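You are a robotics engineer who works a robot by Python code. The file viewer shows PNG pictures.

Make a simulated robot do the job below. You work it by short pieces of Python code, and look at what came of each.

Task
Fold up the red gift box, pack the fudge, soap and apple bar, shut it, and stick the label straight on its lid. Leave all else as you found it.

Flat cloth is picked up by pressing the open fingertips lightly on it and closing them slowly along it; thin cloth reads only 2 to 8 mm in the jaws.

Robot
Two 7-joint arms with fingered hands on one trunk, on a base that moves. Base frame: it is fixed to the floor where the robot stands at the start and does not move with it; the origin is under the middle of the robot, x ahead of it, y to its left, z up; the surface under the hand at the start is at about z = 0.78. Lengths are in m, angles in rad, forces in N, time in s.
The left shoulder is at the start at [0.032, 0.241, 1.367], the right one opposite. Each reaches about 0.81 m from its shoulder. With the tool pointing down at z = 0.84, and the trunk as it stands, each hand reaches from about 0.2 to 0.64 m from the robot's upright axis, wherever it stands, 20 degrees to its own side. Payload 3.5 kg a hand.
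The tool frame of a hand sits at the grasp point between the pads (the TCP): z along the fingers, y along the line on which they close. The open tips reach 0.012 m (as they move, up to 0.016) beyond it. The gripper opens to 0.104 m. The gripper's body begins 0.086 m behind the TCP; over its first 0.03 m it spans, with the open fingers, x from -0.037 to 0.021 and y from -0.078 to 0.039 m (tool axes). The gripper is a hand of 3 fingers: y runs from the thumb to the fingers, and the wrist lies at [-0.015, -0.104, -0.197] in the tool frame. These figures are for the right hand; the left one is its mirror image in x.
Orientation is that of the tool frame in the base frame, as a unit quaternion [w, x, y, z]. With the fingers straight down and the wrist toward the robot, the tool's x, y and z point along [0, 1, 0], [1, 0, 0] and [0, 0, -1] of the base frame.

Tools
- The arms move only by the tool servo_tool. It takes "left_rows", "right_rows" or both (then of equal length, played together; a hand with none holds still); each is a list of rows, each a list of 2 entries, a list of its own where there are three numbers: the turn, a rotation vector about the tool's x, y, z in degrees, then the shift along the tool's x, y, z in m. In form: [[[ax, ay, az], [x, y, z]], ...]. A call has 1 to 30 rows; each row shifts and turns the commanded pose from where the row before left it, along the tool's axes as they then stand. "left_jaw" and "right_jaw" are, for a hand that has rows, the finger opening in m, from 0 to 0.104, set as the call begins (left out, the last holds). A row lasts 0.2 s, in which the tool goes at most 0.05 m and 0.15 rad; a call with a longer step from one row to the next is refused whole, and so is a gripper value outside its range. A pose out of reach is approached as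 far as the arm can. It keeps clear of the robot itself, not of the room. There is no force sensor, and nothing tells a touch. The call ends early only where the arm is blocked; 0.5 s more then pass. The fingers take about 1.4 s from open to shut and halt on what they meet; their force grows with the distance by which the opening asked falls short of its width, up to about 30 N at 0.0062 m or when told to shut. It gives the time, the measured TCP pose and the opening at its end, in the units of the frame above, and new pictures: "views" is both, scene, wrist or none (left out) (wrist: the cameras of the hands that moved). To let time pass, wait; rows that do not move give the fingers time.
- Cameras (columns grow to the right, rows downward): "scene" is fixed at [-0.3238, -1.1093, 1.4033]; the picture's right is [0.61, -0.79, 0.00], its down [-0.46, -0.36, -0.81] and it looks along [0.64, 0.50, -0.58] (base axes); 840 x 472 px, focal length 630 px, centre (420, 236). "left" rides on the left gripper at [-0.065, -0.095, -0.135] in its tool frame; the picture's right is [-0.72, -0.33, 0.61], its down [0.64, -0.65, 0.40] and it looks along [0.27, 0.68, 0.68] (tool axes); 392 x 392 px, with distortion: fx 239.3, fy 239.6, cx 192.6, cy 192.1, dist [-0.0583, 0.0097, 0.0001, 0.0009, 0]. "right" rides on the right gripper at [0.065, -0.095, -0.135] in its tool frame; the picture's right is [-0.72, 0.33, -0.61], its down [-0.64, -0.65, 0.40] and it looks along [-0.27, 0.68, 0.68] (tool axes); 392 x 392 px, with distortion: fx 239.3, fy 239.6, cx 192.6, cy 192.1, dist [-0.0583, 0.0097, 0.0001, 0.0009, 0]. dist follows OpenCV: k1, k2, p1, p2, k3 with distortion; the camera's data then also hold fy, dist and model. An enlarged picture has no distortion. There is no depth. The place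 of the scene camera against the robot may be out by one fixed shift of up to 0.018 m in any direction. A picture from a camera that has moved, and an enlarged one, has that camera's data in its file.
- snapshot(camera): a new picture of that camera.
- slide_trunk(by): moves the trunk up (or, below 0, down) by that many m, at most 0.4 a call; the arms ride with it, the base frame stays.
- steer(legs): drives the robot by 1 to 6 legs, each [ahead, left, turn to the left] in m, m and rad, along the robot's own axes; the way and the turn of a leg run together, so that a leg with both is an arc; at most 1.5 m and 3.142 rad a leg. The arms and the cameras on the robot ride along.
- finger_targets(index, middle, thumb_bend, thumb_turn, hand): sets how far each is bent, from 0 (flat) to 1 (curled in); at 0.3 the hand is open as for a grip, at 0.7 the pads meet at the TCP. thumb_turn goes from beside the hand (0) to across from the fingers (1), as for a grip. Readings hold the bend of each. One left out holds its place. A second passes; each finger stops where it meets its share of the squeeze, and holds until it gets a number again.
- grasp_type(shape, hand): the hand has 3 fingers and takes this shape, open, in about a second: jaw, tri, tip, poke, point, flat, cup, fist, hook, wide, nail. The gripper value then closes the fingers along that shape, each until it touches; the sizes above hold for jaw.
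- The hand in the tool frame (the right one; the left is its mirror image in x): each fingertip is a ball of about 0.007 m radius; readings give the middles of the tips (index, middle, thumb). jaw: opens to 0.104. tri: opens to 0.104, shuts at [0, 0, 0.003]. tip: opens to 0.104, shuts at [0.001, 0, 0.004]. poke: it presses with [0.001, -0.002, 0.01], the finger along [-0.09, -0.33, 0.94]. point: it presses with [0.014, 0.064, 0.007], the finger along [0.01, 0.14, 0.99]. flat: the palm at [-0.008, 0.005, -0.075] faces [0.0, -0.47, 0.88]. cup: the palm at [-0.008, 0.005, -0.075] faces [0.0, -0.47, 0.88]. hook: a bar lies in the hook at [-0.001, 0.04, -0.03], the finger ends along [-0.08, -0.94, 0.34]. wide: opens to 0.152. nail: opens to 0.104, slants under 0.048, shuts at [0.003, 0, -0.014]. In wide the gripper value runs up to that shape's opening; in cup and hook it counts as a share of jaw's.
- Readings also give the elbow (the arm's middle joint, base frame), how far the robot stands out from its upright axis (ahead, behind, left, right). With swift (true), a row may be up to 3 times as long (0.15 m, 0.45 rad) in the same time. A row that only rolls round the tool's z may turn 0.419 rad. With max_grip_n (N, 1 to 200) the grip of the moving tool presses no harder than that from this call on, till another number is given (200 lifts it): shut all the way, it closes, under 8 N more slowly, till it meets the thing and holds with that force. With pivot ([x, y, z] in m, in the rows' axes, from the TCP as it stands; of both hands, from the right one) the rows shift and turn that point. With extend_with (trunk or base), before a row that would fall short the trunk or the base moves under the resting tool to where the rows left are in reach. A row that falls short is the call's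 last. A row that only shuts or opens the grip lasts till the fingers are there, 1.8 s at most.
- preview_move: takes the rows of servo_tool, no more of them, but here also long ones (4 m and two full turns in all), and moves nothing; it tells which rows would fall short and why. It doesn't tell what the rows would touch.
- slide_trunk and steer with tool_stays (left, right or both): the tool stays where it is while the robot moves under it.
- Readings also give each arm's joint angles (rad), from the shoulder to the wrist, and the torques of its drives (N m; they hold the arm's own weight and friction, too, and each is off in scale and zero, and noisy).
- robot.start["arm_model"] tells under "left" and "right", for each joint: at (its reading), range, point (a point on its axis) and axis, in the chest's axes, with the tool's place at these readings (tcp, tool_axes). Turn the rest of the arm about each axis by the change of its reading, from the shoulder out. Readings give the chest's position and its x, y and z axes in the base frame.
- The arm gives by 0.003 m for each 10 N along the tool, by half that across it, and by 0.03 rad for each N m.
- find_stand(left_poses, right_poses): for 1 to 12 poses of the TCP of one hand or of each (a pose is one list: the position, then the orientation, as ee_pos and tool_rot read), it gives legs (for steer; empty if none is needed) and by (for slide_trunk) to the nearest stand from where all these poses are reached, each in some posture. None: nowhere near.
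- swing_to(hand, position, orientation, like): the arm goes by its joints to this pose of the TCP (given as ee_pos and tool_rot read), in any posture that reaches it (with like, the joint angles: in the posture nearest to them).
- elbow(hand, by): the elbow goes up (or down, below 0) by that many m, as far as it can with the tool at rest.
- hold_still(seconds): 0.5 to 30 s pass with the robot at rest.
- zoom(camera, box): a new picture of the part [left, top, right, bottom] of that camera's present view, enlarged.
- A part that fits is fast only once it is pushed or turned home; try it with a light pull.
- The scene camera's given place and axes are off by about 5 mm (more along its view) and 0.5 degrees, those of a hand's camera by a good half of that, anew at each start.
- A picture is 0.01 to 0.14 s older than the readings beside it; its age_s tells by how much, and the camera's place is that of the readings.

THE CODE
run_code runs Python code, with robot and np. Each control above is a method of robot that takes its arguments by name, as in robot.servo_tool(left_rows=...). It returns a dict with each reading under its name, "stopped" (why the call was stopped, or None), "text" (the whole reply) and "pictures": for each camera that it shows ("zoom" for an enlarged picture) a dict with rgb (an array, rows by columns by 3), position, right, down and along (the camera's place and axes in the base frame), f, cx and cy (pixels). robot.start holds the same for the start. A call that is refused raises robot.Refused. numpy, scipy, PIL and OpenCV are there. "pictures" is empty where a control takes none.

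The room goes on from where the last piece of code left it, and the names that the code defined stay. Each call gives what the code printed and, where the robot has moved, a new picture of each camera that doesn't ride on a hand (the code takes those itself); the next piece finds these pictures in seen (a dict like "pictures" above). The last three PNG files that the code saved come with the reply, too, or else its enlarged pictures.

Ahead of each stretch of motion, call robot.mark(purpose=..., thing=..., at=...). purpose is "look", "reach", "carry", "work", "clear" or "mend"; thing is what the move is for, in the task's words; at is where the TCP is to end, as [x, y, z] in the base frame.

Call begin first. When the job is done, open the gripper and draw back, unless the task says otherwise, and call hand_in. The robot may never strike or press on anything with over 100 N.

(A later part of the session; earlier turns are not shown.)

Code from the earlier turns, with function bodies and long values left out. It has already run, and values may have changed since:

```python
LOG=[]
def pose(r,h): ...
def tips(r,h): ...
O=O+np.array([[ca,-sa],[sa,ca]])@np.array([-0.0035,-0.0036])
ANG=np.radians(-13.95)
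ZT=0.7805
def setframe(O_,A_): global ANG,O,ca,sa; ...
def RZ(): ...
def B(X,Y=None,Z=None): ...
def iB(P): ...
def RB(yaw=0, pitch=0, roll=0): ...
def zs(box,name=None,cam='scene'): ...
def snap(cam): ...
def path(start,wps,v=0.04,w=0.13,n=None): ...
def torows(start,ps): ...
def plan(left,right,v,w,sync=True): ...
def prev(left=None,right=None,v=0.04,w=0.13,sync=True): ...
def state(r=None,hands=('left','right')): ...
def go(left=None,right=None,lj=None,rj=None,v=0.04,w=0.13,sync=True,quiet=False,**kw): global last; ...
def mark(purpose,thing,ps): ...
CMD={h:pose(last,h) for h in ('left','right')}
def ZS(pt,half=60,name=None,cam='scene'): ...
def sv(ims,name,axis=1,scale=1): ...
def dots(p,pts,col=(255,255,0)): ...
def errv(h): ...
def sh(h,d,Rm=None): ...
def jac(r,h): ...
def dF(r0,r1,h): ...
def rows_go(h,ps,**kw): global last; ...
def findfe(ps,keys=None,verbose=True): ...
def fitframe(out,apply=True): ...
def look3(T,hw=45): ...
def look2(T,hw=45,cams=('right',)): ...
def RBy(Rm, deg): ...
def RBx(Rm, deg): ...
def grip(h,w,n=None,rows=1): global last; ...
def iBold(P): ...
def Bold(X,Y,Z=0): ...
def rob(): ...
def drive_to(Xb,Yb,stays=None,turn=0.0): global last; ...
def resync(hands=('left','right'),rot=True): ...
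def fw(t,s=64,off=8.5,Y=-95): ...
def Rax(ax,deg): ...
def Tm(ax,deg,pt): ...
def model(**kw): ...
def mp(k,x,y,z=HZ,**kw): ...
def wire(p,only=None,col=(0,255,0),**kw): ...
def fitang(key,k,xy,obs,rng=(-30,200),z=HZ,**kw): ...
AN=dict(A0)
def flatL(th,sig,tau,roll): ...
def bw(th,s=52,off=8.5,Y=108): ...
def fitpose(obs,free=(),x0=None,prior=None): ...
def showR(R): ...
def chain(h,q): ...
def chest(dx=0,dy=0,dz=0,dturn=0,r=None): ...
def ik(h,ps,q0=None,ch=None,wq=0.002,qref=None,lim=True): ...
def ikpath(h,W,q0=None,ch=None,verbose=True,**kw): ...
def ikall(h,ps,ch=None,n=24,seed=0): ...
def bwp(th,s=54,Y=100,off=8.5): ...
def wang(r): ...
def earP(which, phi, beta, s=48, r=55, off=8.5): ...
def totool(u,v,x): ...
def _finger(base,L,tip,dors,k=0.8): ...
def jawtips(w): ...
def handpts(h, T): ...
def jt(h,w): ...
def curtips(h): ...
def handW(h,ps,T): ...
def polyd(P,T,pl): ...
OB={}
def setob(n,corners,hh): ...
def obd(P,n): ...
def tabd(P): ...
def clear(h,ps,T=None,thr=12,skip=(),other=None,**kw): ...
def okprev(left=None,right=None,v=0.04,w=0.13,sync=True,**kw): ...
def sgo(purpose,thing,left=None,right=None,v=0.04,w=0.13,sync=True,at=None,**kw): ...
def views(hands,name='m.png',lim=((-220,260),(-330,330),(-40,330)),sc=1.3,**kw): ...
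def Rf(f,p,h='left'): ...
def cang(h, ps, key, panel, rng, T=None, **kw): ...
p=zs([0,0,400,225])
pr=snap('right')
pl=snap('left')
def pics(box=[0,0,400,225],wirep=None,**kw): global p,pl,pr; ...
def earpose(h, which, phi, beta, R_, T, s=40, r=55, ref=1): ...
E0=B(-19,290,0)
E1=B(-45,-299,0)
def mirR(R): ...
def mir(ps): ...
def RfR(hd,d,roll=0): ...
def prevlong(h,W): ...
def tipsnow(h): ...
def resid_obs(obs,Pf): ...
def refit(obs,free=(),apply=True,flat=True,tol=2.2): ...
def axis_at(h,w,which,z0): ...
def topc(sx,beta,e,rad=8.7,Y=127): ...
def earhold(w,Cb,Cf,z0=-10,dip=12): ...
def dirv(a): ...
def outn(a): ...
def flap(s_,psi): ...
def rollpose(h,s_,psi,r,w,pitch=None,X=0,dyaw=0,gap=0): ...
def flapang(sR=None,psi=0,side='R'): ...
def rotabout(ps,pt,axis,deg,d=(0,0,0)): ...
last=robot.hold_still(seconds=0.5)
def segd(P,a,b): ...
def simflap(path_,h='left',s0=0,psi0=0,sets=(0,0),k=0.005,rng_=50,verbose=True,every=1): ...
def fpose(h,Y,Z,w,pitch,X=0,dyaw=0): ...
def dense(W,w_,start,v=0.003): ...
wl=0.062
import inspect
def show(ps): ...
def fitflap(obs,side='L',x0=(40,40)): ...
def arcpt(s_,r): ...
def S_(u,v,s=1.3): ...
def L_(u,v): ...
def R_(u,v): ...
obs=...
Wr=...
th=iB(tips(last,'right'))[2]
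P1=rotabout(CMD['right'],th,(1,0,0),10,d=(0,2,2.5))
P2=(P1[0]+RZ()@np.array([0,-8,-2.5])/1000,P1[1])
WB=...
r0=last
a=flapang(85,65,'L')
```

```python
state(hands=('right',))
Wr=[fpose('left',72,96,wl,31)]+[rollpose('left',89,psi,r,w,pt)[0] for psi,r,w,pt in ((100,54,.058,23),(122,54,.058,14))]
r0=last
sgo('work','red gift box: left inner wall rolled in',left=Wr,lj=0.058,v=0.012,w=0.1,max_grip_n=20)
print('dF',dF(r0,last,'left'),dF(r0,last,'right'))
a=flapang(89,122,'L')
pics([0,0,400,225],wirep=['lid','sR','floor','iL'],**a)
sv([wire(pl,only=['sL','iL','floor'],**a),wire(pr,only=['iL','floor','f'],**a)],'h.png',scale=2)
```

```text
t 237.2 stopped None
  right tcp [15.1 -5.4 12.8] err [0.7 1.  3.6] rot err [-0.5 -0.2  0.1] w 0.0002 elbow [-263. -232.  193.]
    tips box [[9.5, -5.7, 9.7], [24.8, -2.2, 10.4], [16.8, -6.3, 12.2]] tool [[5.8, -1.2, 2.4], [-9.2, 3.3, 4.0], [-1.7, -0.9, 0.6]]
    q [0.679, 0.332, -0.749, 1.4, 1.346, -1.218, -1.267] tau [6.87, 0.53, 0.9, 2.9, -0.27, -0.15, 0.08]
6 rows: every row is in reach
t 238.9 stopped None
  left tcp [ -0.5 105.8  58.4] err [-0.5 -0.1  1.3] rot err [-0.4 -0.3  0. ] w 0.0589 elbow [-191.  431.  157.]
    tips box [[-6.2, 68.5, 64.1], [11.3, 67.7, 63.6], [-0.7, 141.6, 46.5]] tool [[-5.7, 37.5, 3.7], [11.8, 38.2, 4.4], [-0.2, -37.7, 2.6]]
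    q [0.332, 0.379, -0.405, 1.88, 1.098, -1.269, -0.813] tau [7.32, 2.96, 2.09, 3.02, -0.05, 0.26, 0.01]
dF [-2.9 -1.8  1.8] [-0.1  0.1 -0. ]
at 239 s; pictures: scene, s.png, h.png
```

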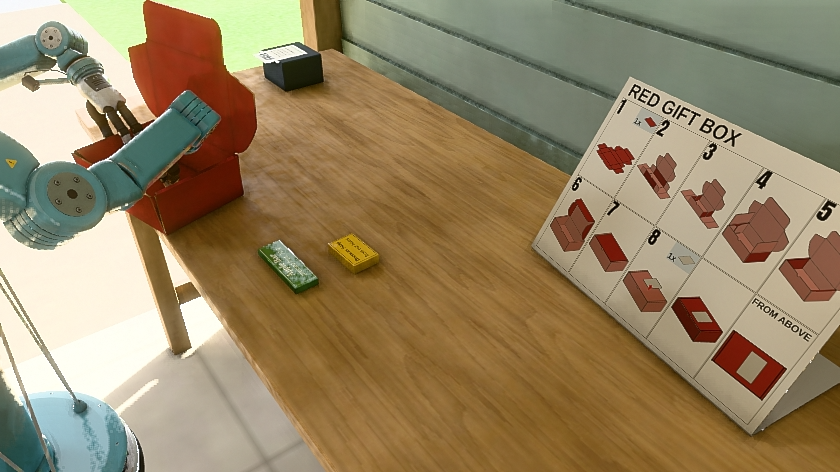

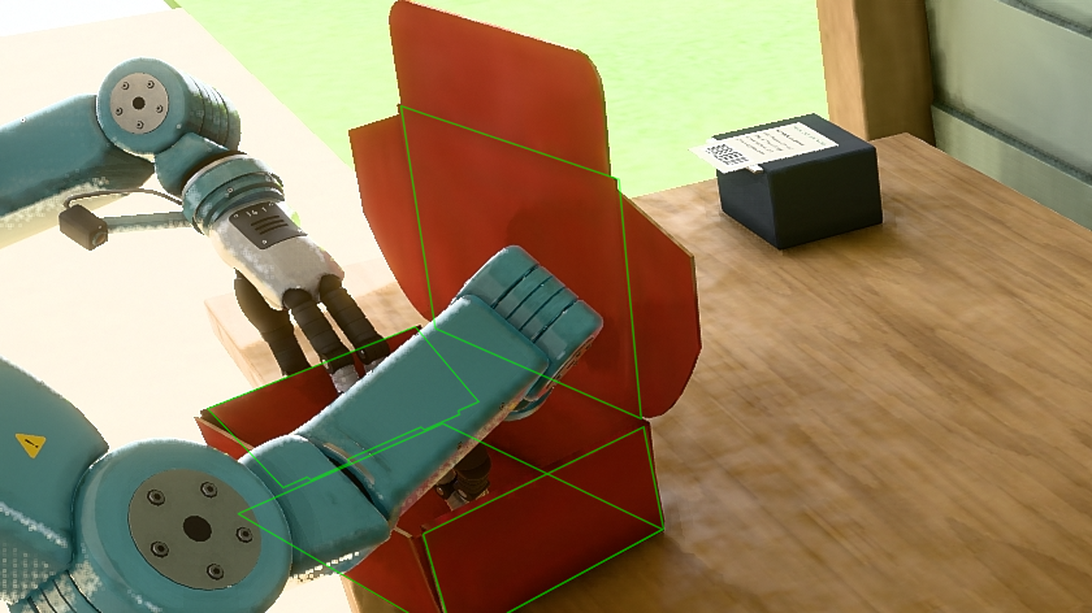

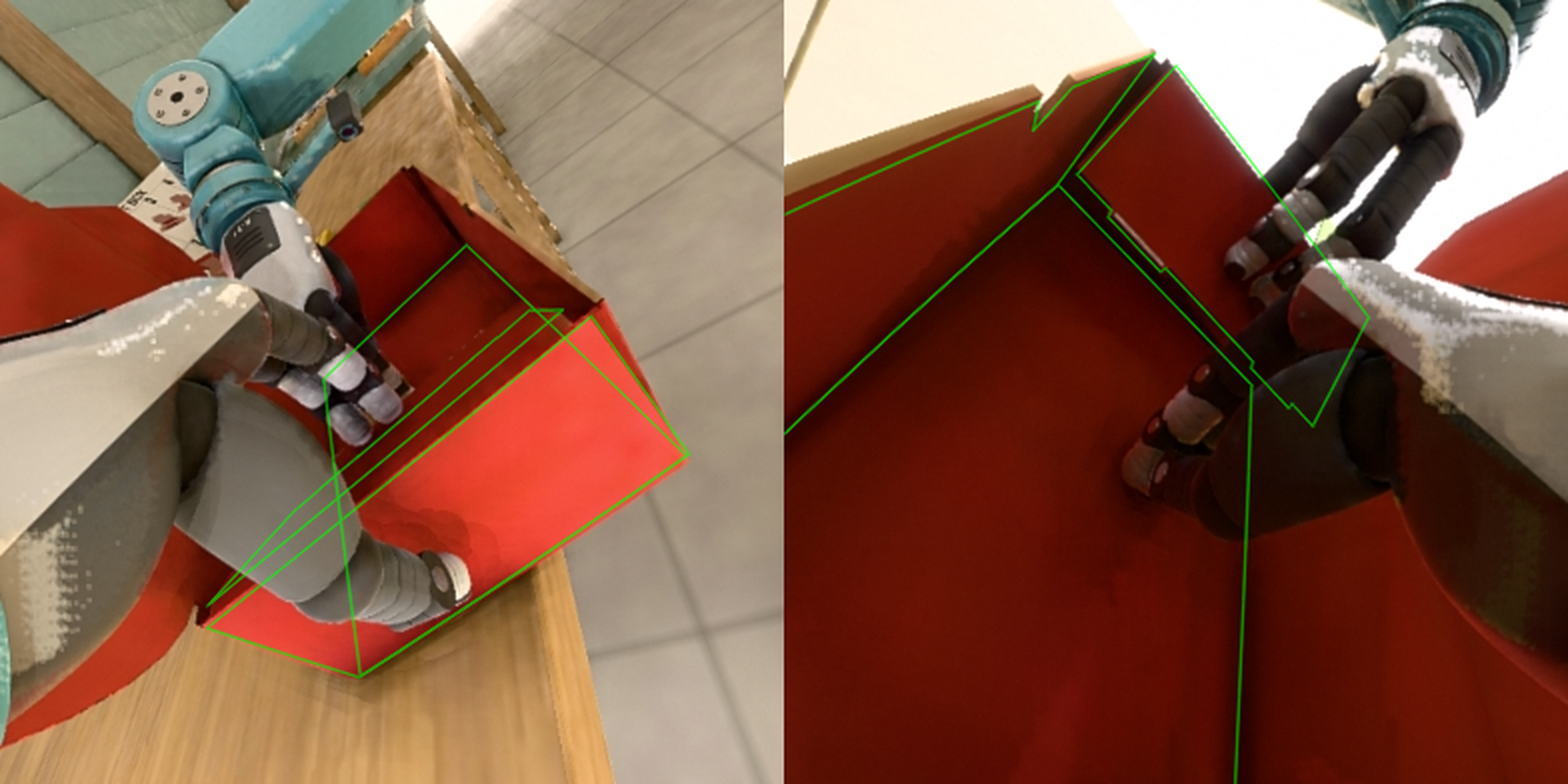

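```python
ps,_=rollpose('left',89,152,52,.032,5)
sgo('work','red gift box: left inner wall pressed against the ears',left=[ps],lj=0.032,v=0.005,w=0.04,max_grip_n=20)
sgo('work','red gift box: left inner wall pressed against the ears',left=[(B(0,117,36),RB(-90,2,0)),(B(0,121.5,32),RB(-90,1,0))],lj=0.0,v=0.003,w=0.03,max_grip_n=25)
last=robot.hold_still(seconds=1.0); state()
a=flapang(90,180,'L')
pics([0,0,400,225],wirep=['lid','sR','floor','iL'],**a)
pzr=zs([110,20,250,160],cam='right')
sv([wire(pl,only=['sL','iL','floor'],**a),pzr['rgb']],'h.png',scale=2)
```

```text
4 rows: every row is in reach
t 240.3 stopped None
  left tcp [ -1.9 111.1  43.2] err [-1.9  0.5  1.8] rot err [-0.4  0.2 -0.1] w 0.0399 elbow [-180.  424.  162.]
    tips box [[-7.9, 82.6, 41.3], [9.1, 80.8, 42.4], [-2.3, 135.8, 36.9]] tool [[-6.1, 28.2, 4.5], [10.9, 30.1, 3.7], [-0.4, -25.2, 4.0]]
    q [0.387, 0.37, -0.489, 1.871, 0.96, -1.344, -0.714] tau [6.45, 2.4, 2.2, 3.46, 0.35, 0.04, 0.0]
5 rows: every row is in reach
t 242.0 stopped None
  left tcp [  0.3 118.8  37.1] err [ 0.3 -2.7  5.1] rot err [-0.3  0.1  0.5] w 0.0254 elbow [-173.  422.  165.]
    tips box [[-5.4, 100.5, 34.3], [11.9, 99.9, 34.2], [0.1, 131.2, 35.5]] tool [[-5.6, 18.2, 3.2], [11.7, 18.7, 3.3], [-0.4, -12.5, 1.3]]
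    q [0.41, 0.38, -0.517, 1.862, 0.925, -1.386, -0.689] tau [5.61, 3.54, 1.3, 1.45, -0.49, -0.68, -0.06]
t 243.0 stopped None
  left tcp [ -1.  120.8  34.5] err [-1.  -0.7  2.5] rot err [-0.  -0.   0.4] w 0.0235 elbow [-174.  424.  165.]
    tips box [[-6.3, 106.2, 32.5], [8.8, 104.1, 33.0], [-0.6, 131.7, 33.4]] tool [[-5.2, 14.6, 2.3], [10.0, 16.6, 1.8], [0.4, -11.0, 0.9]]
    q [0.41, 0.38, -0.517, 1.861, 0.927, -1.386, -0.691] tau [5.82, 2.58, 1.51, 2.13, -0.18, 0.09, -0.04]
  right tcp [15.  -5.4 12.8] err [0.6 1.  3.6] rot err [-0.5 -0.2  0.1] w 0.0002 elbow [-263. -232.  193.]
    tips box [[9.4, -5.7, 9.7], [24.7, -2.2, 10.4], [16.7, -6.3, 12.2]] tool [[5.8, -1.2, 2.4], [-9.2, 3.3, 4.0], [-1.7, -0.9, 0.6]]
    q [0.679, 0.332, -0.747, 1.4, 1.346, -1.218, -1.267] tau [7.0, 0.64, 0.71, 2.79, -0.23, -0.17, 0.07]
at 243 s; pictures: scene, s.png, h.png
```

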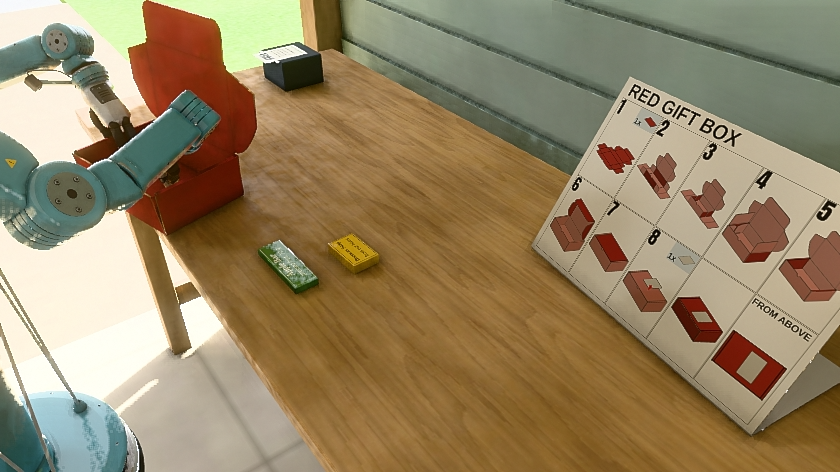

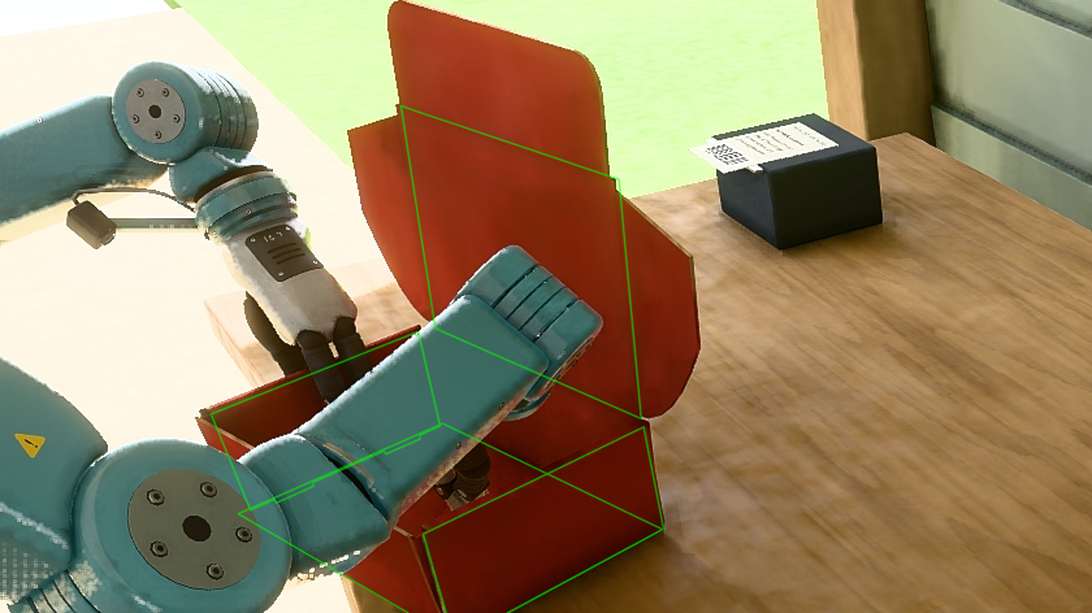

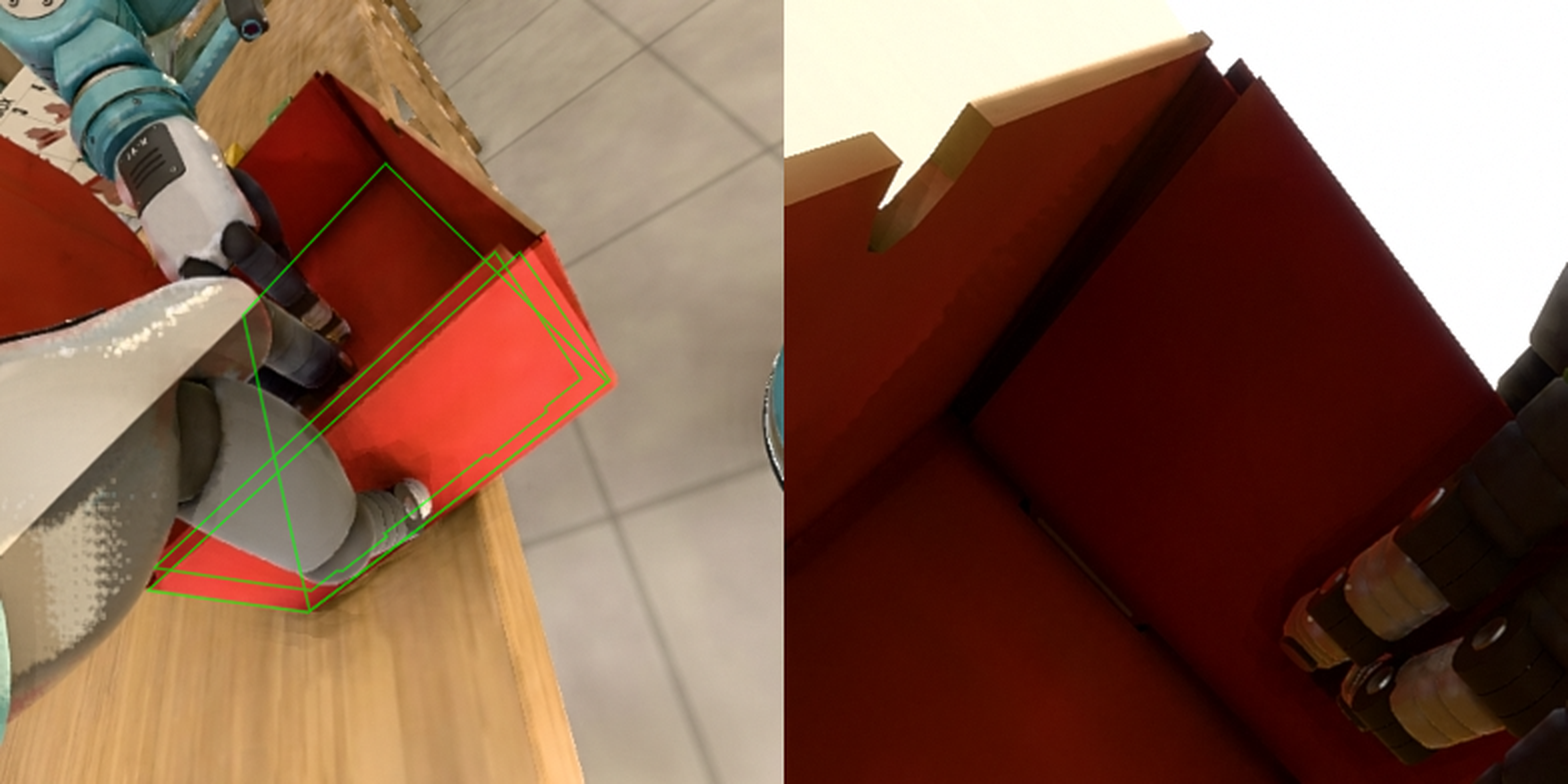

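```python
print(last['text'])
print(robot.start['arm_model']['left'] if 0 else [j['range'] for j in robot.start['arm_model']['left']['joints']] if 'joints' in robot.start['arm_model']['left'] else robot.start['arm_model']['left'])
for r in LOG:
    if 'right_grip_width' in r and 0.008<r['right_grip_width']<0.03 and r['t']>150: print(r['t'],r['right_grip_width'],np.round(np.array(r['right_fingertips'])*1000,1).tolist(),round((r['right_ee_pos'][2]-ZT)*1000,1) if 'right_ee_pos' in r else '')
print(O,np.degrees(ANG),rob())
```

```text
t: 243.0
left_ee_pos: [0.1815, 0.0021, 0.815]
left_tool_rot: [0.009, 1.0, -0.001, 0.0]
left_grip_width: 0.0235
left_shape: jaw
left_bend: [0.65, 0.64, 0.63, 1.0]
left_fingertips: [[-0.0052, 0.0146, 0.0023], [0.01, 0.0166, 0.0018], [0.0004, -0.011, 0.0009]]
left_joint angles: [0.41, 0.38, -0.517, 1.861, 0.927, -1.386, -0.691]
left_joint torques: [5.82, 2.58, 1.51, 2.13, -0.18, 0.09, -0.04]
left_elbow: [0.0067, 0.3046, 0.9453]
right_ee_pos: [0.1981, -0.124, 0.7933]
right_tool_rot: [0.051, 0.035, 0.994, 0.094]
right_grip_width: 0.0002
right_shape: jaw
right_bend: [0.72, 0.71, 0.74, 1.0]
right_fingertips: [[0.0058, -0.0012, 0.0024], [-0.0092, 0.0033, 0.004], [-0.0017, -0.0009, 0.0006]]
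right_joint angles: [0.679, 0.332, -0.747, 1.4, 1.346, -1.218, -1.267]
right_joint torques: [7.0, 0.64, 0.71, 2.79, -0.23, -0.17, 0.07]
right_elbow: [-0.0789, -0.3515, 0.9739]
trunk travel left (down, up): [-0.308, 0.446]
robot x, y, heading: [-0.2296, 0.0125, -0.236]
stands out: [0.522, 0.24, 0.41, 0.397]
chest position: [-0.1924, 0.0036, 1.213]
chest axes: [[0.9658, -0.2296, -0.1206], [0.2313, 0.9729, 0.0001], [0.1173, -0.028, 0.9927]]
{'at': [0.25185, -0.0672, -1.01072, 1.87152, -0.39706, -1.67848, 0.9142], 'range': [[-1.15192, 2.96706], [-0.40143, 2.56563], [-2.56563, 2.56563], [0.03491, 2.51327], [-2.86234, 2.86234], [-2.00713, 2.00713], [-3.00197, 3.00197]], 'point': [[0.02, 0.1735, 0.0], [0.02, 0.2405, 0.0], [0.0425, 0.2344, -0.0874], [0.1094, 0.196, -0.286], [0.1565, 0.1168, -0.2695], [0.233, -0.0323, -0.1814], [0.2676, -0.0323, -0.2242]], 'axis': [[0.0, -1.0, 0.0], [0.9684, 0.0, 0.2492], [-0.2487, 0.0671, 0.9663], [-0.8293, -0.5301, -0.1766], [-0.4043, 0.7875, -0.4653], [-0.6157, -0.6105, -0.4983], [-0.6291, -0.0001, 0.7773]], 'slides': [False, False, False, False, False, False, False], 'tcp': [0.3442, -0.0474, -0.3749], 'tool_axes': [[-0.0001, 1.0, 0.0], [0.9994, 0.0001, 0.0346], [0.0346, 0.0, -0.9994]]}
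210.5 0.0271 [[6.3, 20.1, 2.6], [-11.0, 20.9, 3.7], [0.3, -13.9, 1.2]] 33.0
211.2 0.0237 [[6.0, 17.7, 3.4], [-11.3, 19.4, 3.1], [0.3, -13.9, 1.2]] 33.3
212.5 0.0135 [[4.0, 11.0, 1.3], [-11.4, 11.7, 2.1], [-0.2, -6.4, 0.8]] 32.5
213.4 0.0142 [[4.0, 11.0, 1.3], [-11.3, 11.6, 1.3], [-0.6, -7.0, 0.5]] 31.6
215.4 0.0134 [[6.5, 10.6, 2.4], [-10.5, 11.7, 1.6], [-0.8, -9.4, 1.0]] 30.0
216.2 0.0135 [[4.1, 11.5, 2.4], [-10.9, 11.1, 0.7], [-1.7, -9.3, 1.1]] 22.8
217.1 0.0124 [[5.0, 10.4, 2.2], [-10.9, 11.1, 0.7], [-0.8, -9.0, 1.3]] 20.8
217.9 0.0107 [[6.2, 10.1, 3.0], [-11.4, 12.2, 1.4], [-1.7, -9.5, 1.6]] 17.6
218.7 0.011 [[6.2, 10.1, 3.0], [-11.6, 10.7, 1.6], [-1.7, -9.5, 1.6]] 17.3
231.4 0.0271 [[5.8, 16.5, 2.2], [-11.1, 15.6, 1.9], [1.1, -7.9, -1.2]] 13.8
235.2 0.009 [[6.4, 9.1, 3.9], [-11.2, 7.2, 3.2], [0.0, -16.1, 3.1]] 17.8
[ 0.18311135 -0.11866065] 0.26698857131484194 (array([-412.,  133.]), np.float64(-13.8))
at 243 s; pictures: none, as the robot has not moved
```

```python
RH=[(B(14,-10,70),RB(86,8,-6)),(B(15,-25,135),RB(78,0,-6))]
for w_ in RH: print(clear('right',w_,thr=30,other=(pose(last,'left'),None),**flapang(90,170,'L')))
_=ikpath('right',RH)
sgo('clear','red gift box: floor',right=RH,v=0.03,w=0.1)
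state(hands=('left',))
a=flapang(90,170,'L')
pics([0,0,400,225],wirep=['lid','sR','floor','iL'],**a)
pzr=ZS((-10,110,20),95,cam='right')
sv([wire(pr,only=['iL','floor'],**a),pzr['rgb']],'h.png',scale=2)
```

```text
{}
{}
 q [ 0.75  0.38 -0.75  1.57  1.32 -1.32 -1.09] e 0.0 elbow [-254. -248.  209.] wrist [   1. -140.  251.]
 q [ 0.85  0.4  -0.74  1.77  1.18 -1.46 -0.71] e 0.0 elbow [-236. -260.  232.] wrist [ -12. -126.  333.]
5 rows: every row is in reach
t 244.8 stopped None
  right tcp [ 14.5 -25.2 133.8] err [-0.5 -0.2 -1.2] rot err [-0.2  0.1  0.2] w 0.0002 elbow [-237. -265.  235.]
    tips box [[8.6, -25.6, 130.7], [25.6, -24.3, 131.0], [16.9, -26.3, 134.3]] tool [[5.9, -1.6, 2.5], [-10.3, 3.2, 3.9], [-2.6, -0.6, -0.2]]
    q [0.853, 0.415, -0.752, 1.77, 1.189, -1.438, -0.714] tau [11.26, -0.35, 4.15, 3.81, 0.44, 0.38, 0.11]
t 244.8 stopped None
  left tcp [  1.4 122.3  35.4] err [1.4 0.8 3.4] rot err [-0.  -0.   0.3] w 0.0132 elbow [-174.  424.  165.]
    tips box [[-5.3, 112.4, 33.2], [11.3, 110.9, 34.5], [0.2, 130.7, 35.0]] tool [[-6.6, 9.8, 2.4], [10.0, 11.3, 1.1], [-1.2, -8.4, 0.2]]
    q [0.41, 0.382, -0.515, 1.861, 0.923, -1.388, -0.691] tau [5.81, 1.19, 0.97, 2.63, 0.31, 0.14, 0.04]
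at 245 s; pictures: scene, s.png, h.png
```

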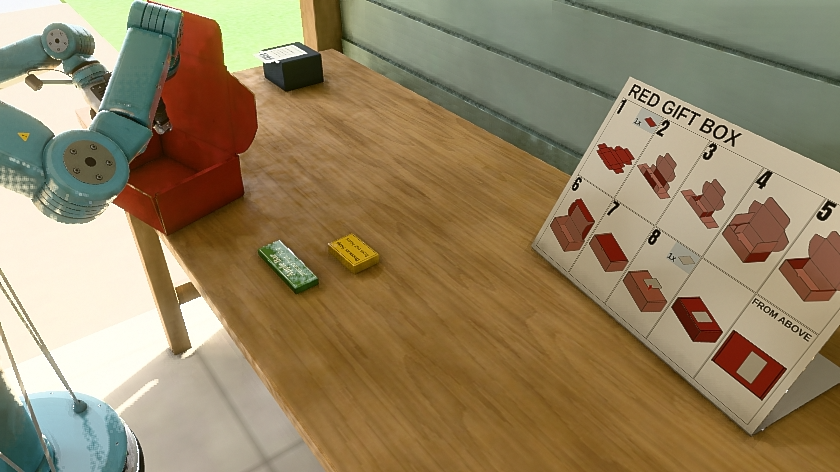

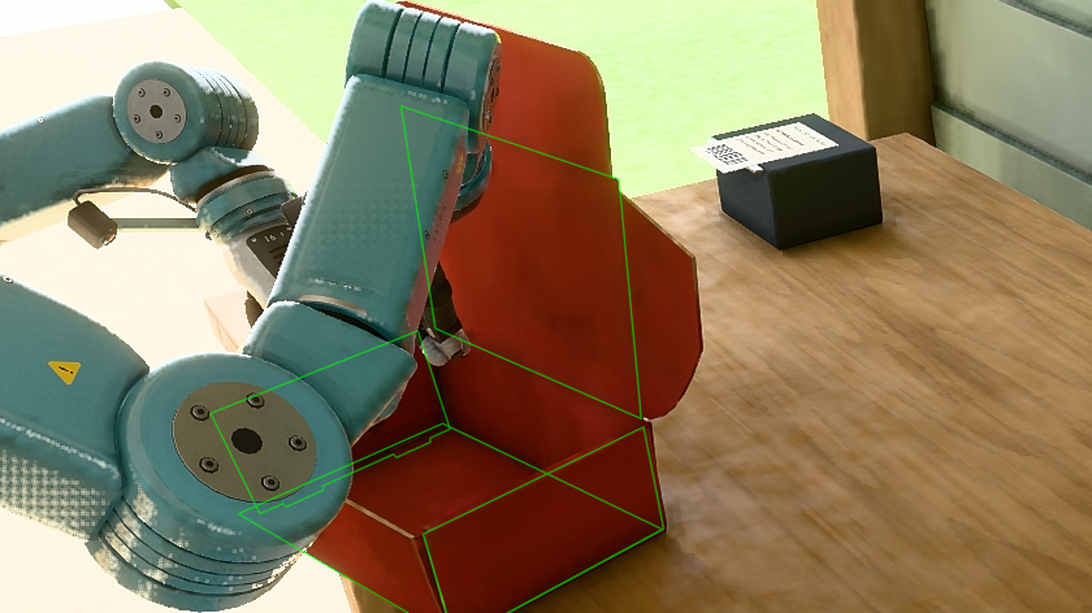

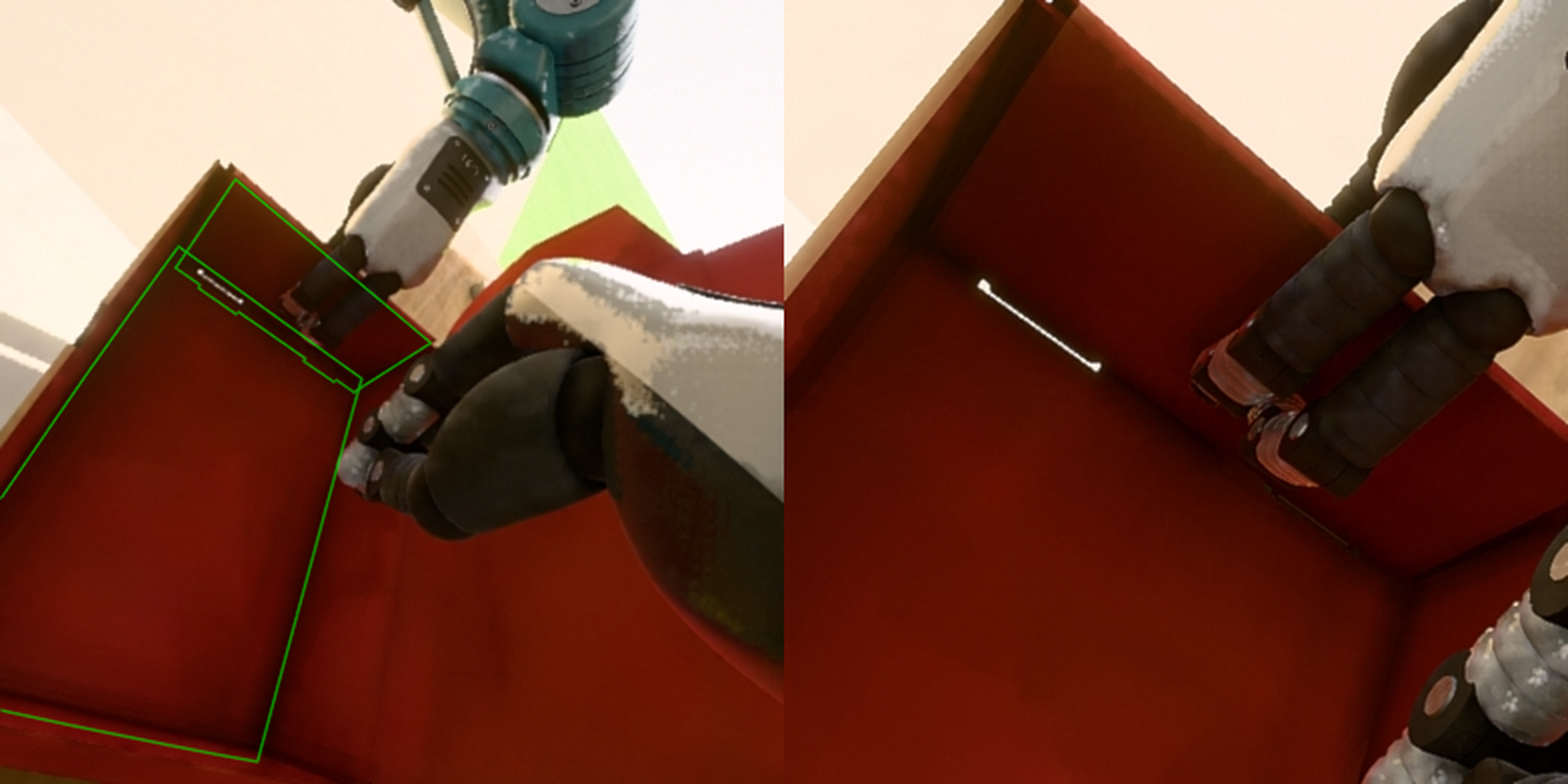

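```python
ue=(E0-E1)[:2]/np.linalg.norm((E0-E1)[:2]); ud=np.array([ue[1],-ue[0]]); TA=np.arctan2(ud[1],ud[0]); d0=E0[:2]@ud
def TB(P): P=np.asarray(P); return np.array([P[:2]@ud-d0,P[:2]@ue])*1000
print(np.degrees(TA),TB(O),TB(last['robot x, y, heading']),{k:TB(v[0]).round() for k,v in OB.items()})
Oold,Aold=O.copy(),ANG
locL=iB(CMD['left'][0]); RlocL=RZ().T@CMD['left'][1]
On=(d0+0.130)*ud+(-0.065)*ue
WLd=[]
for t in (0.5,1.0):
    setframe(Oold+(On-Oold)*t,Aold+(TA-Aold)*t); WLd.append((B(locL+[0,0,1.0]),RZ()@RlocL))
RHd=[(B(-25,-40,140),RB(85,0,0))]
_=ikpath('left',WLd+[(B(0,121.5,17),RB(-90,2,34))]); _=ikpath('right',RHd)
print(clear('right',RHd[0],thr=40,other=((B(0,121.5,17),RB(-90,2,34)),None),**flapang(90,180,'L')))
sgo('carry','red gift box: slide it fully onto the table',left=WLd,right=RHd,v=0.015,w=0.05)
AN.update(flapang(90,180,'L')); AN.update(efL=90,ebL=90)
pics([0,0,400,225],wirep=['lid','sR','floor','iL','f'])
pzr=ZS((0,110,20),95,cam='right')
sv([wire(pr,only=['iL','floor']),pzr['rgb']],'h.png',scale=2)
```

```text
-14.723322595494258 [ 51.80153113 -68.22629959] [-380.69288595  -46.26366543] {'fudge': array([217., 329.]), 'apple': array([ 116., -406.]), 'soap': array([ 221., -452.]), 'disp': array([506., 259.])}
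 q [ 0.6   0.31 -0.53  1.55  1.04 -1.42 -0.93] e 0.0 elbow [-305.  345.  184.] wrist [-54. 228. 228.]
 q [ 0.81  0.21 -0.54  1.16  1.11 -1.45 -1.2 ] e 0.0 elbow [-251.  317.  218.] wrist [ 15. 229. 228.]
 q [ 0.43  0.34 -0.51  1.63  0.89 -0.98 -1.4 ] e 0.0 elbow [-348.  352.  164.] wrist [-96. 233. 186.]
 q [ 0.92  0.39 -0.71  1.61  1.23 -1.47 -0.66] e 0.0 elbow [-225. -312.  247.] wrist [ -19. -145.  337.]
{}
8 rows: every row is in reach
t 247.0 stopped None
  left tcp [ -1.1 121.8  34.2] err [-1.1  0.3  1.2] rot err [-0.2 -0.1  0.3] w 0.0127 elbow [-251.  320.  220.]
    tips box [[-5.7, 112.0, 31.8], [9.6, 110.2, 33.1], [-0.7, 129.1, 33.0]] tool [[-4.6, 9.8, 2.6], [10.7, 11.6, 1.3], [0.3, -7.3, 1.1]]
    q [0.824, 0.234, -0.565, 1.173, 1.141, -1.447, -1.194] tau [12.2, 1.11, 2.68, 3.16, 0.17, 0.19, -0.02]
  right tcp [-26.3 -40.  138.4] err [-1.3  0.  -1.6] rot err [-0.4  0.3  0.1] w 0.0002 elbow [-227. -317.  243.]
    tips box [[-32.3, -41.0, 135.9], [-15.7, -37.7, 134.5], [-23.7, -40.8, 138.6]] tool [[5.9, -1.6, 2.5], [-10.3, 3.2, 3.9], [-2.6, -0.6, -0.2]]
    q [0.915, 0.391, -0.71, 1.606, 1.23, -1.466, -0.66] tau [11.5, -0.03, 3.81, 4.24, 0.35, 0.45, 0.18]
at 247 s; pictures: scene, s.png, h.png
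```

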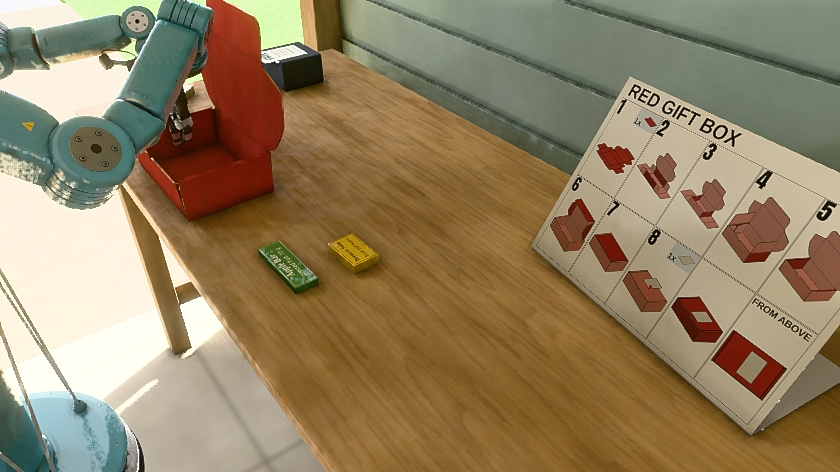

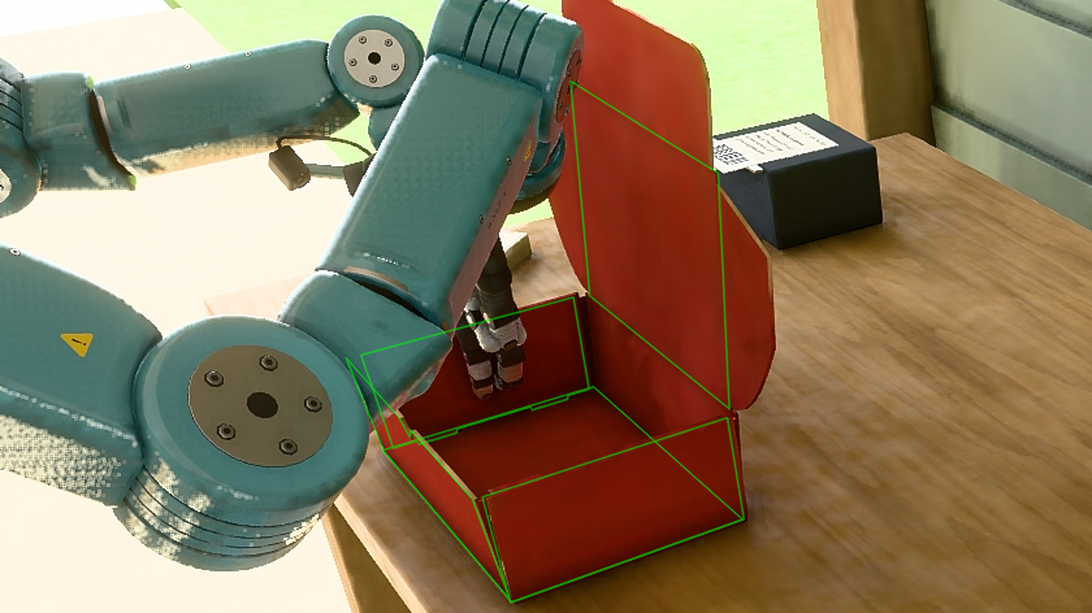

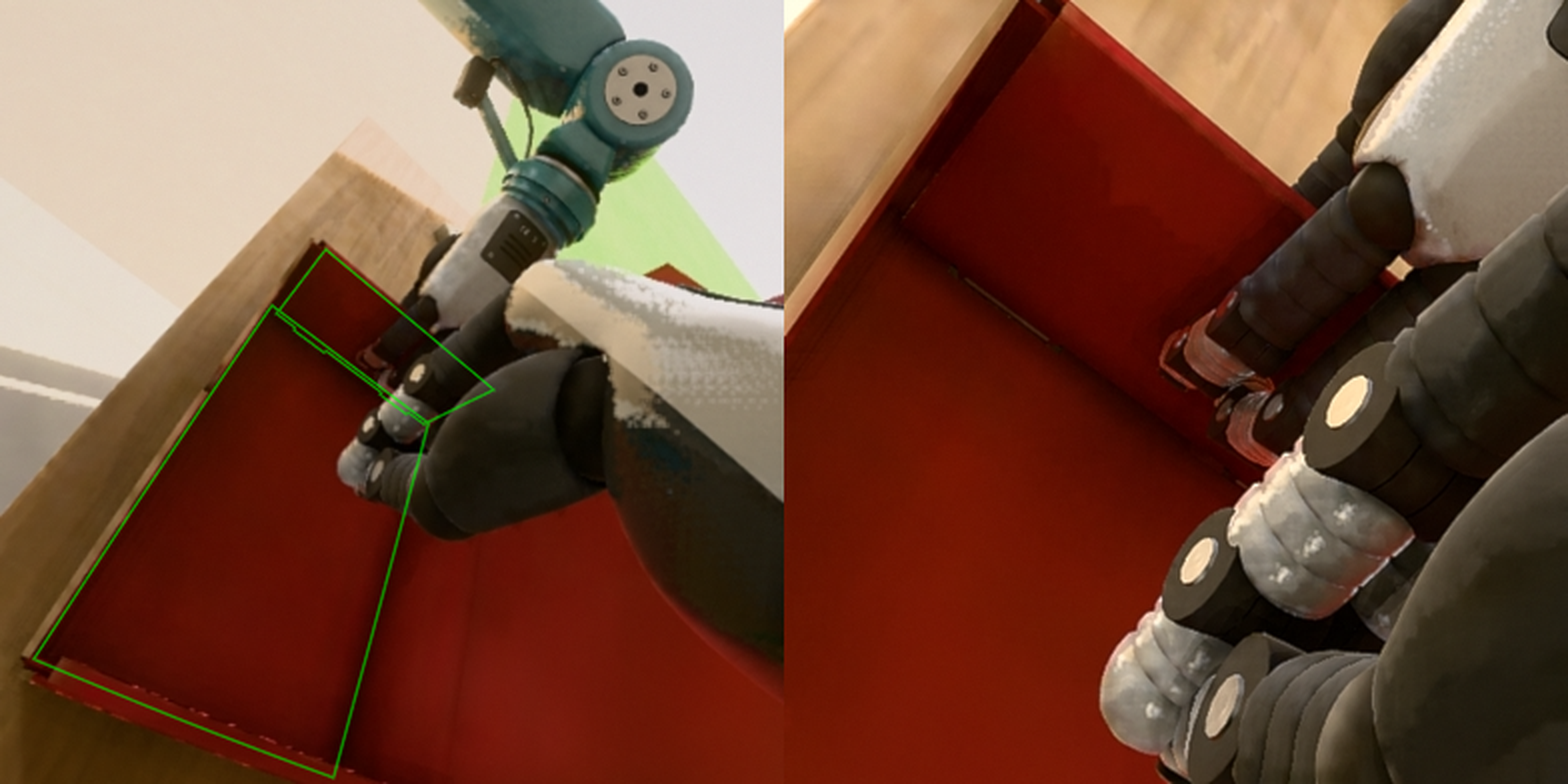

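```python
def br(im,g=2.0): return np.clip(im.astype(float)*g,0,255).astype(np.uint8)
def tabviews():
    a=ZS((-43,117,4),32,cam='right'); b=ZS((43,117,4),50); c=ZS((-43,-117,4),45,cam='left')
    sv([br(a['rgb']),br(c['rgb'])],'h.png',scale=2); sv([br(b['rgb'])],'s.png')
tabviews()
```

```text
at 247 s; pictures: h.png, s.png
```

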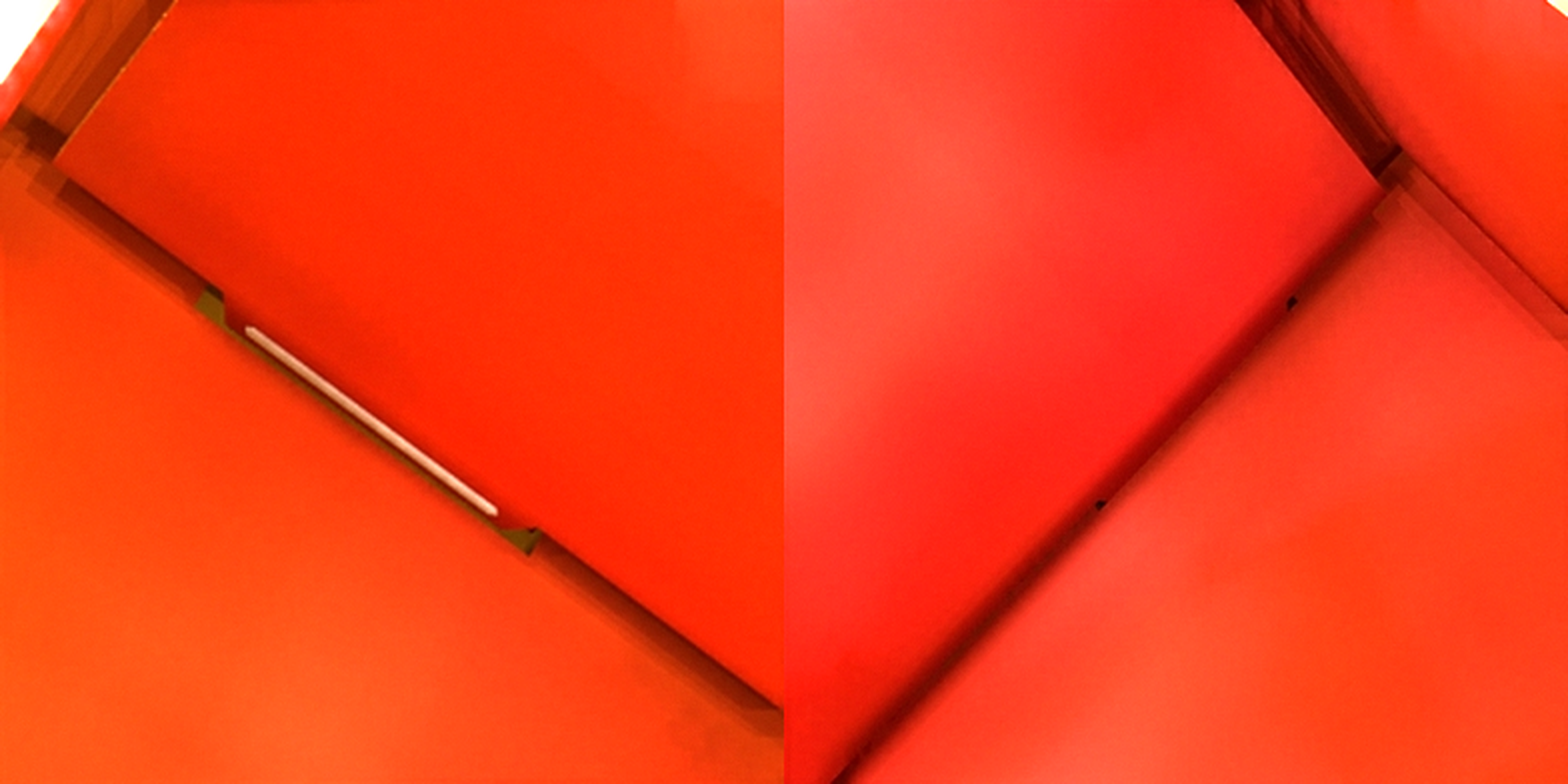

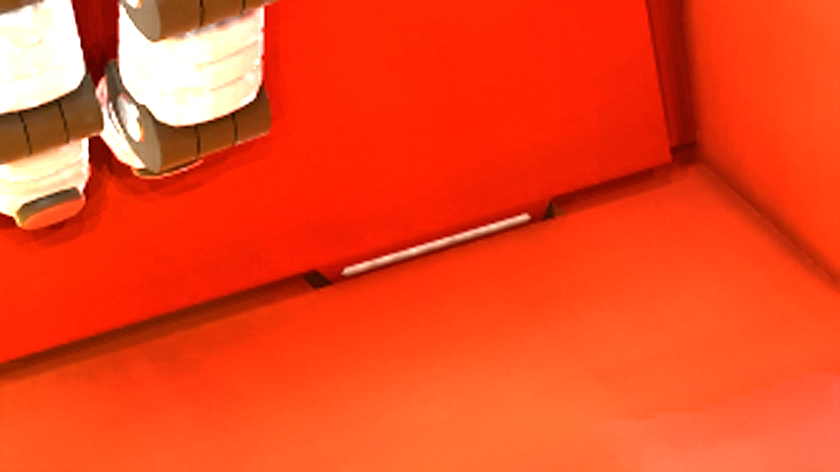

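```python
r0=last
Wp=[(B(0,121.5,28),RB(-90,2,17)),(B(0,121.5,20),RB(-90,2,34)),(B(0,121.5,4),RB(-90,2,34))]
sgo('work','red gift box: press the left tabs into their slots',left=Wp,lj=0.0,v=0.005,w=0.1,max_grip_n=12)
print('dF',dF(r0,last,'left'))
tabviews(); pl=snap('left'); sv([zs([0,0,400,225])['rgb']],'z.png')
```

```text
10 rows: every row is in reach
t 249.3 stopped None
  left tcp [  1.  121.4  18.5] err [ 1.  -0.1 14.5] rot err [-0.5 -0.4 -0.5] w 0.0127 elbow [-343.  361.  168.]
    tips box [[-2.7, 111.4, 12.3], [10.7, 110.1, 23.8], [4.3, 130.1, 17.4]] tool [[-6.6, 9.8, 3.5], [10.9, 11.3, 1.4], [2.2, -8.8, 2.3]]
    q [0.459, 0.374, -0.55, 1.627, 0.927, -0.949, -1.374] tau [-0.91, 4.15, -2.67, -4.46, -1.35, -1.96, -0.25]
dF [-6.1  3.5 27.2]
at 250 s; pictures: scene, h.png, s.png, z.png
```

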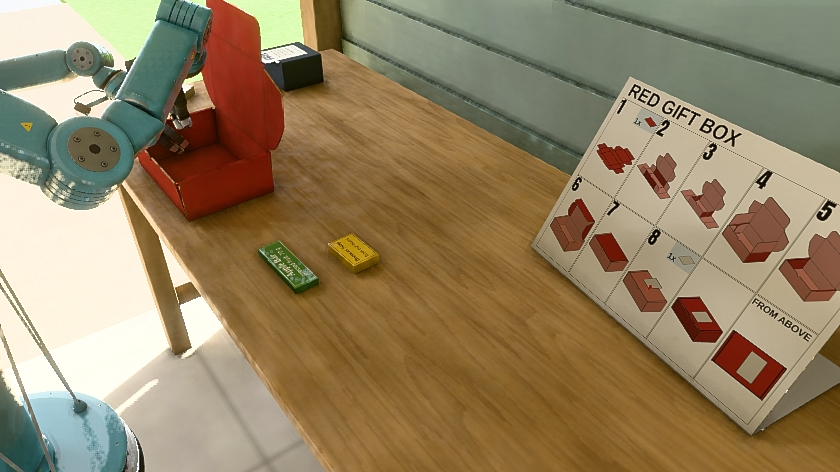

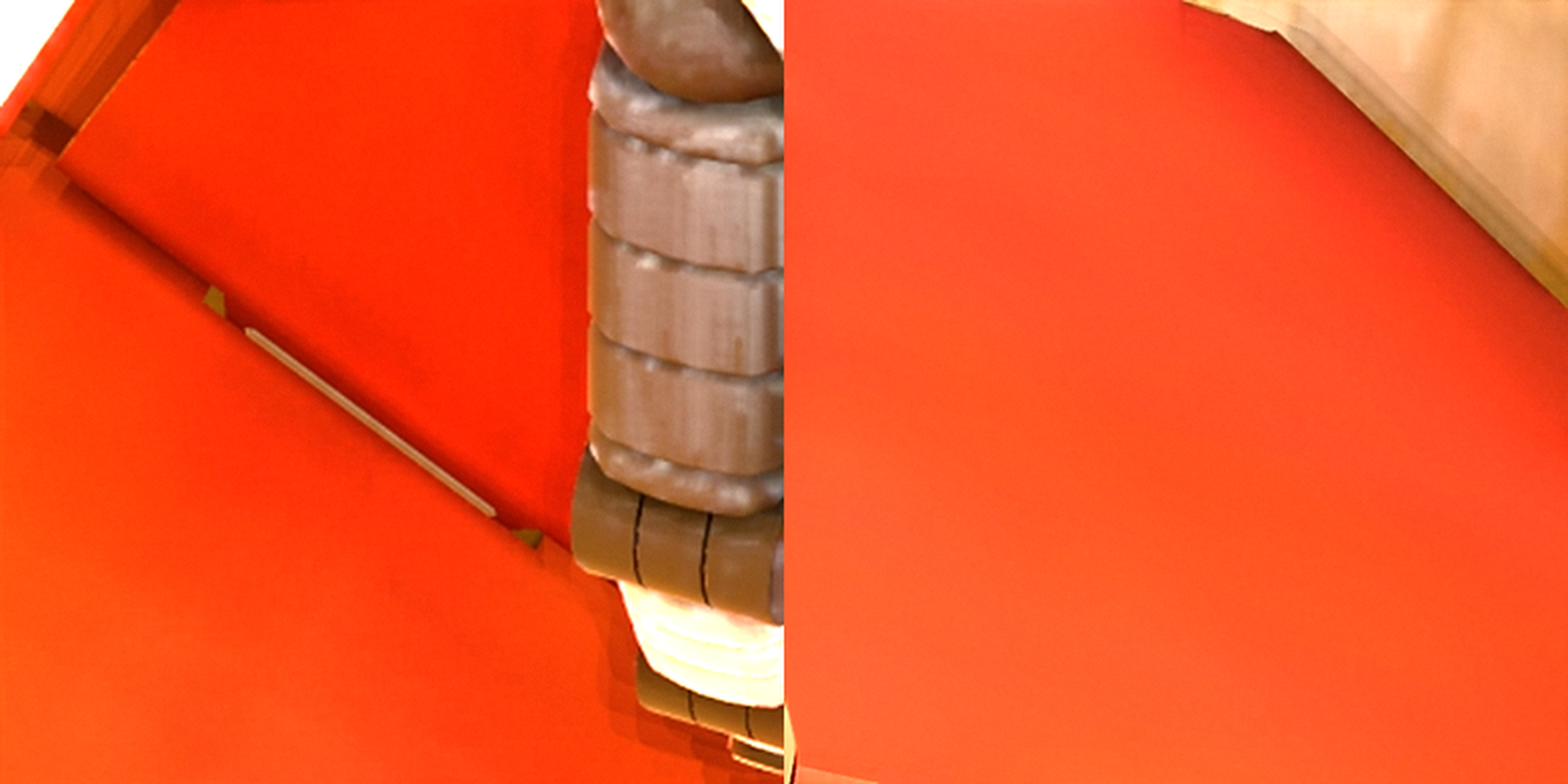

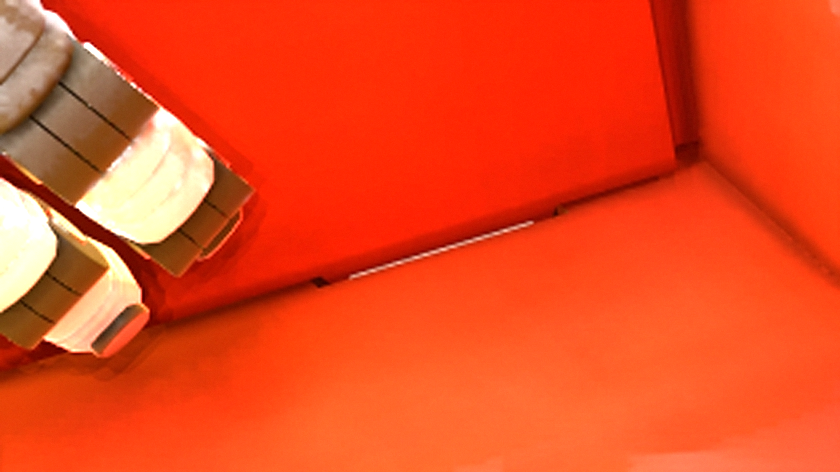

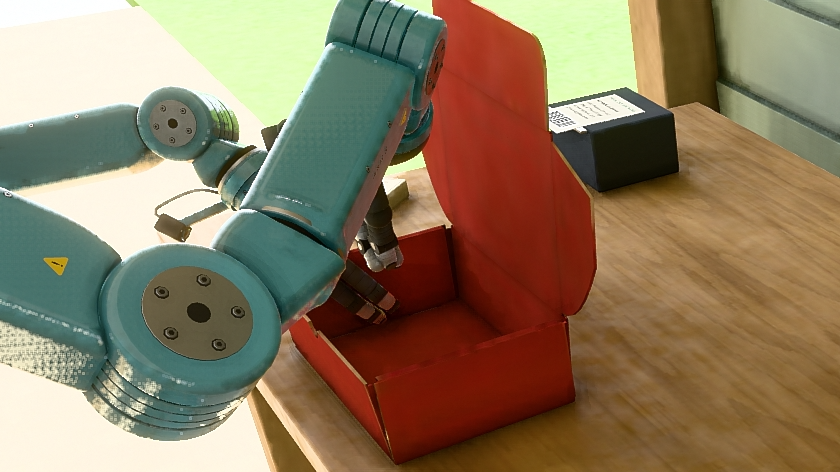

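```python
sgo('work','red gift box: press the left tabs into their slots',left=[(B(0,121.5,-1),RB(-90,2,34))],v=0.003,w=0.1)
print('dF',dF(r0,last,'left'))
tabviews()
```

```text
2 rows: every row is in reach
t 250.2 stopped None
  left tcp [  1. 120.  15.] err [ 1.  -1.5 16. ] rot err [-0.3 -0.7 -0.6] w 0.0126 elbow [-340.  359.  169.]
    tips box [[-2.5, 109.6, 10.6], [10.7, 108.8, 20.2], [3.3, 129.4, 14.3]] tool [[-5.4, 10.3, 2.2], [10.9, 11.3, 1.4], [1.6, -9.5, 1.5]]
    q [0.461, 0.37, -0.552, 1.62, 0.923, -0.951, -1.368] tau [-3.77, 3.79, -4.73, -6.45, -1.51, -2.54, -0.32]
dF [-7.9  6.3 35. ]
at 250 s; pictures: scene, h.png, s.png
```

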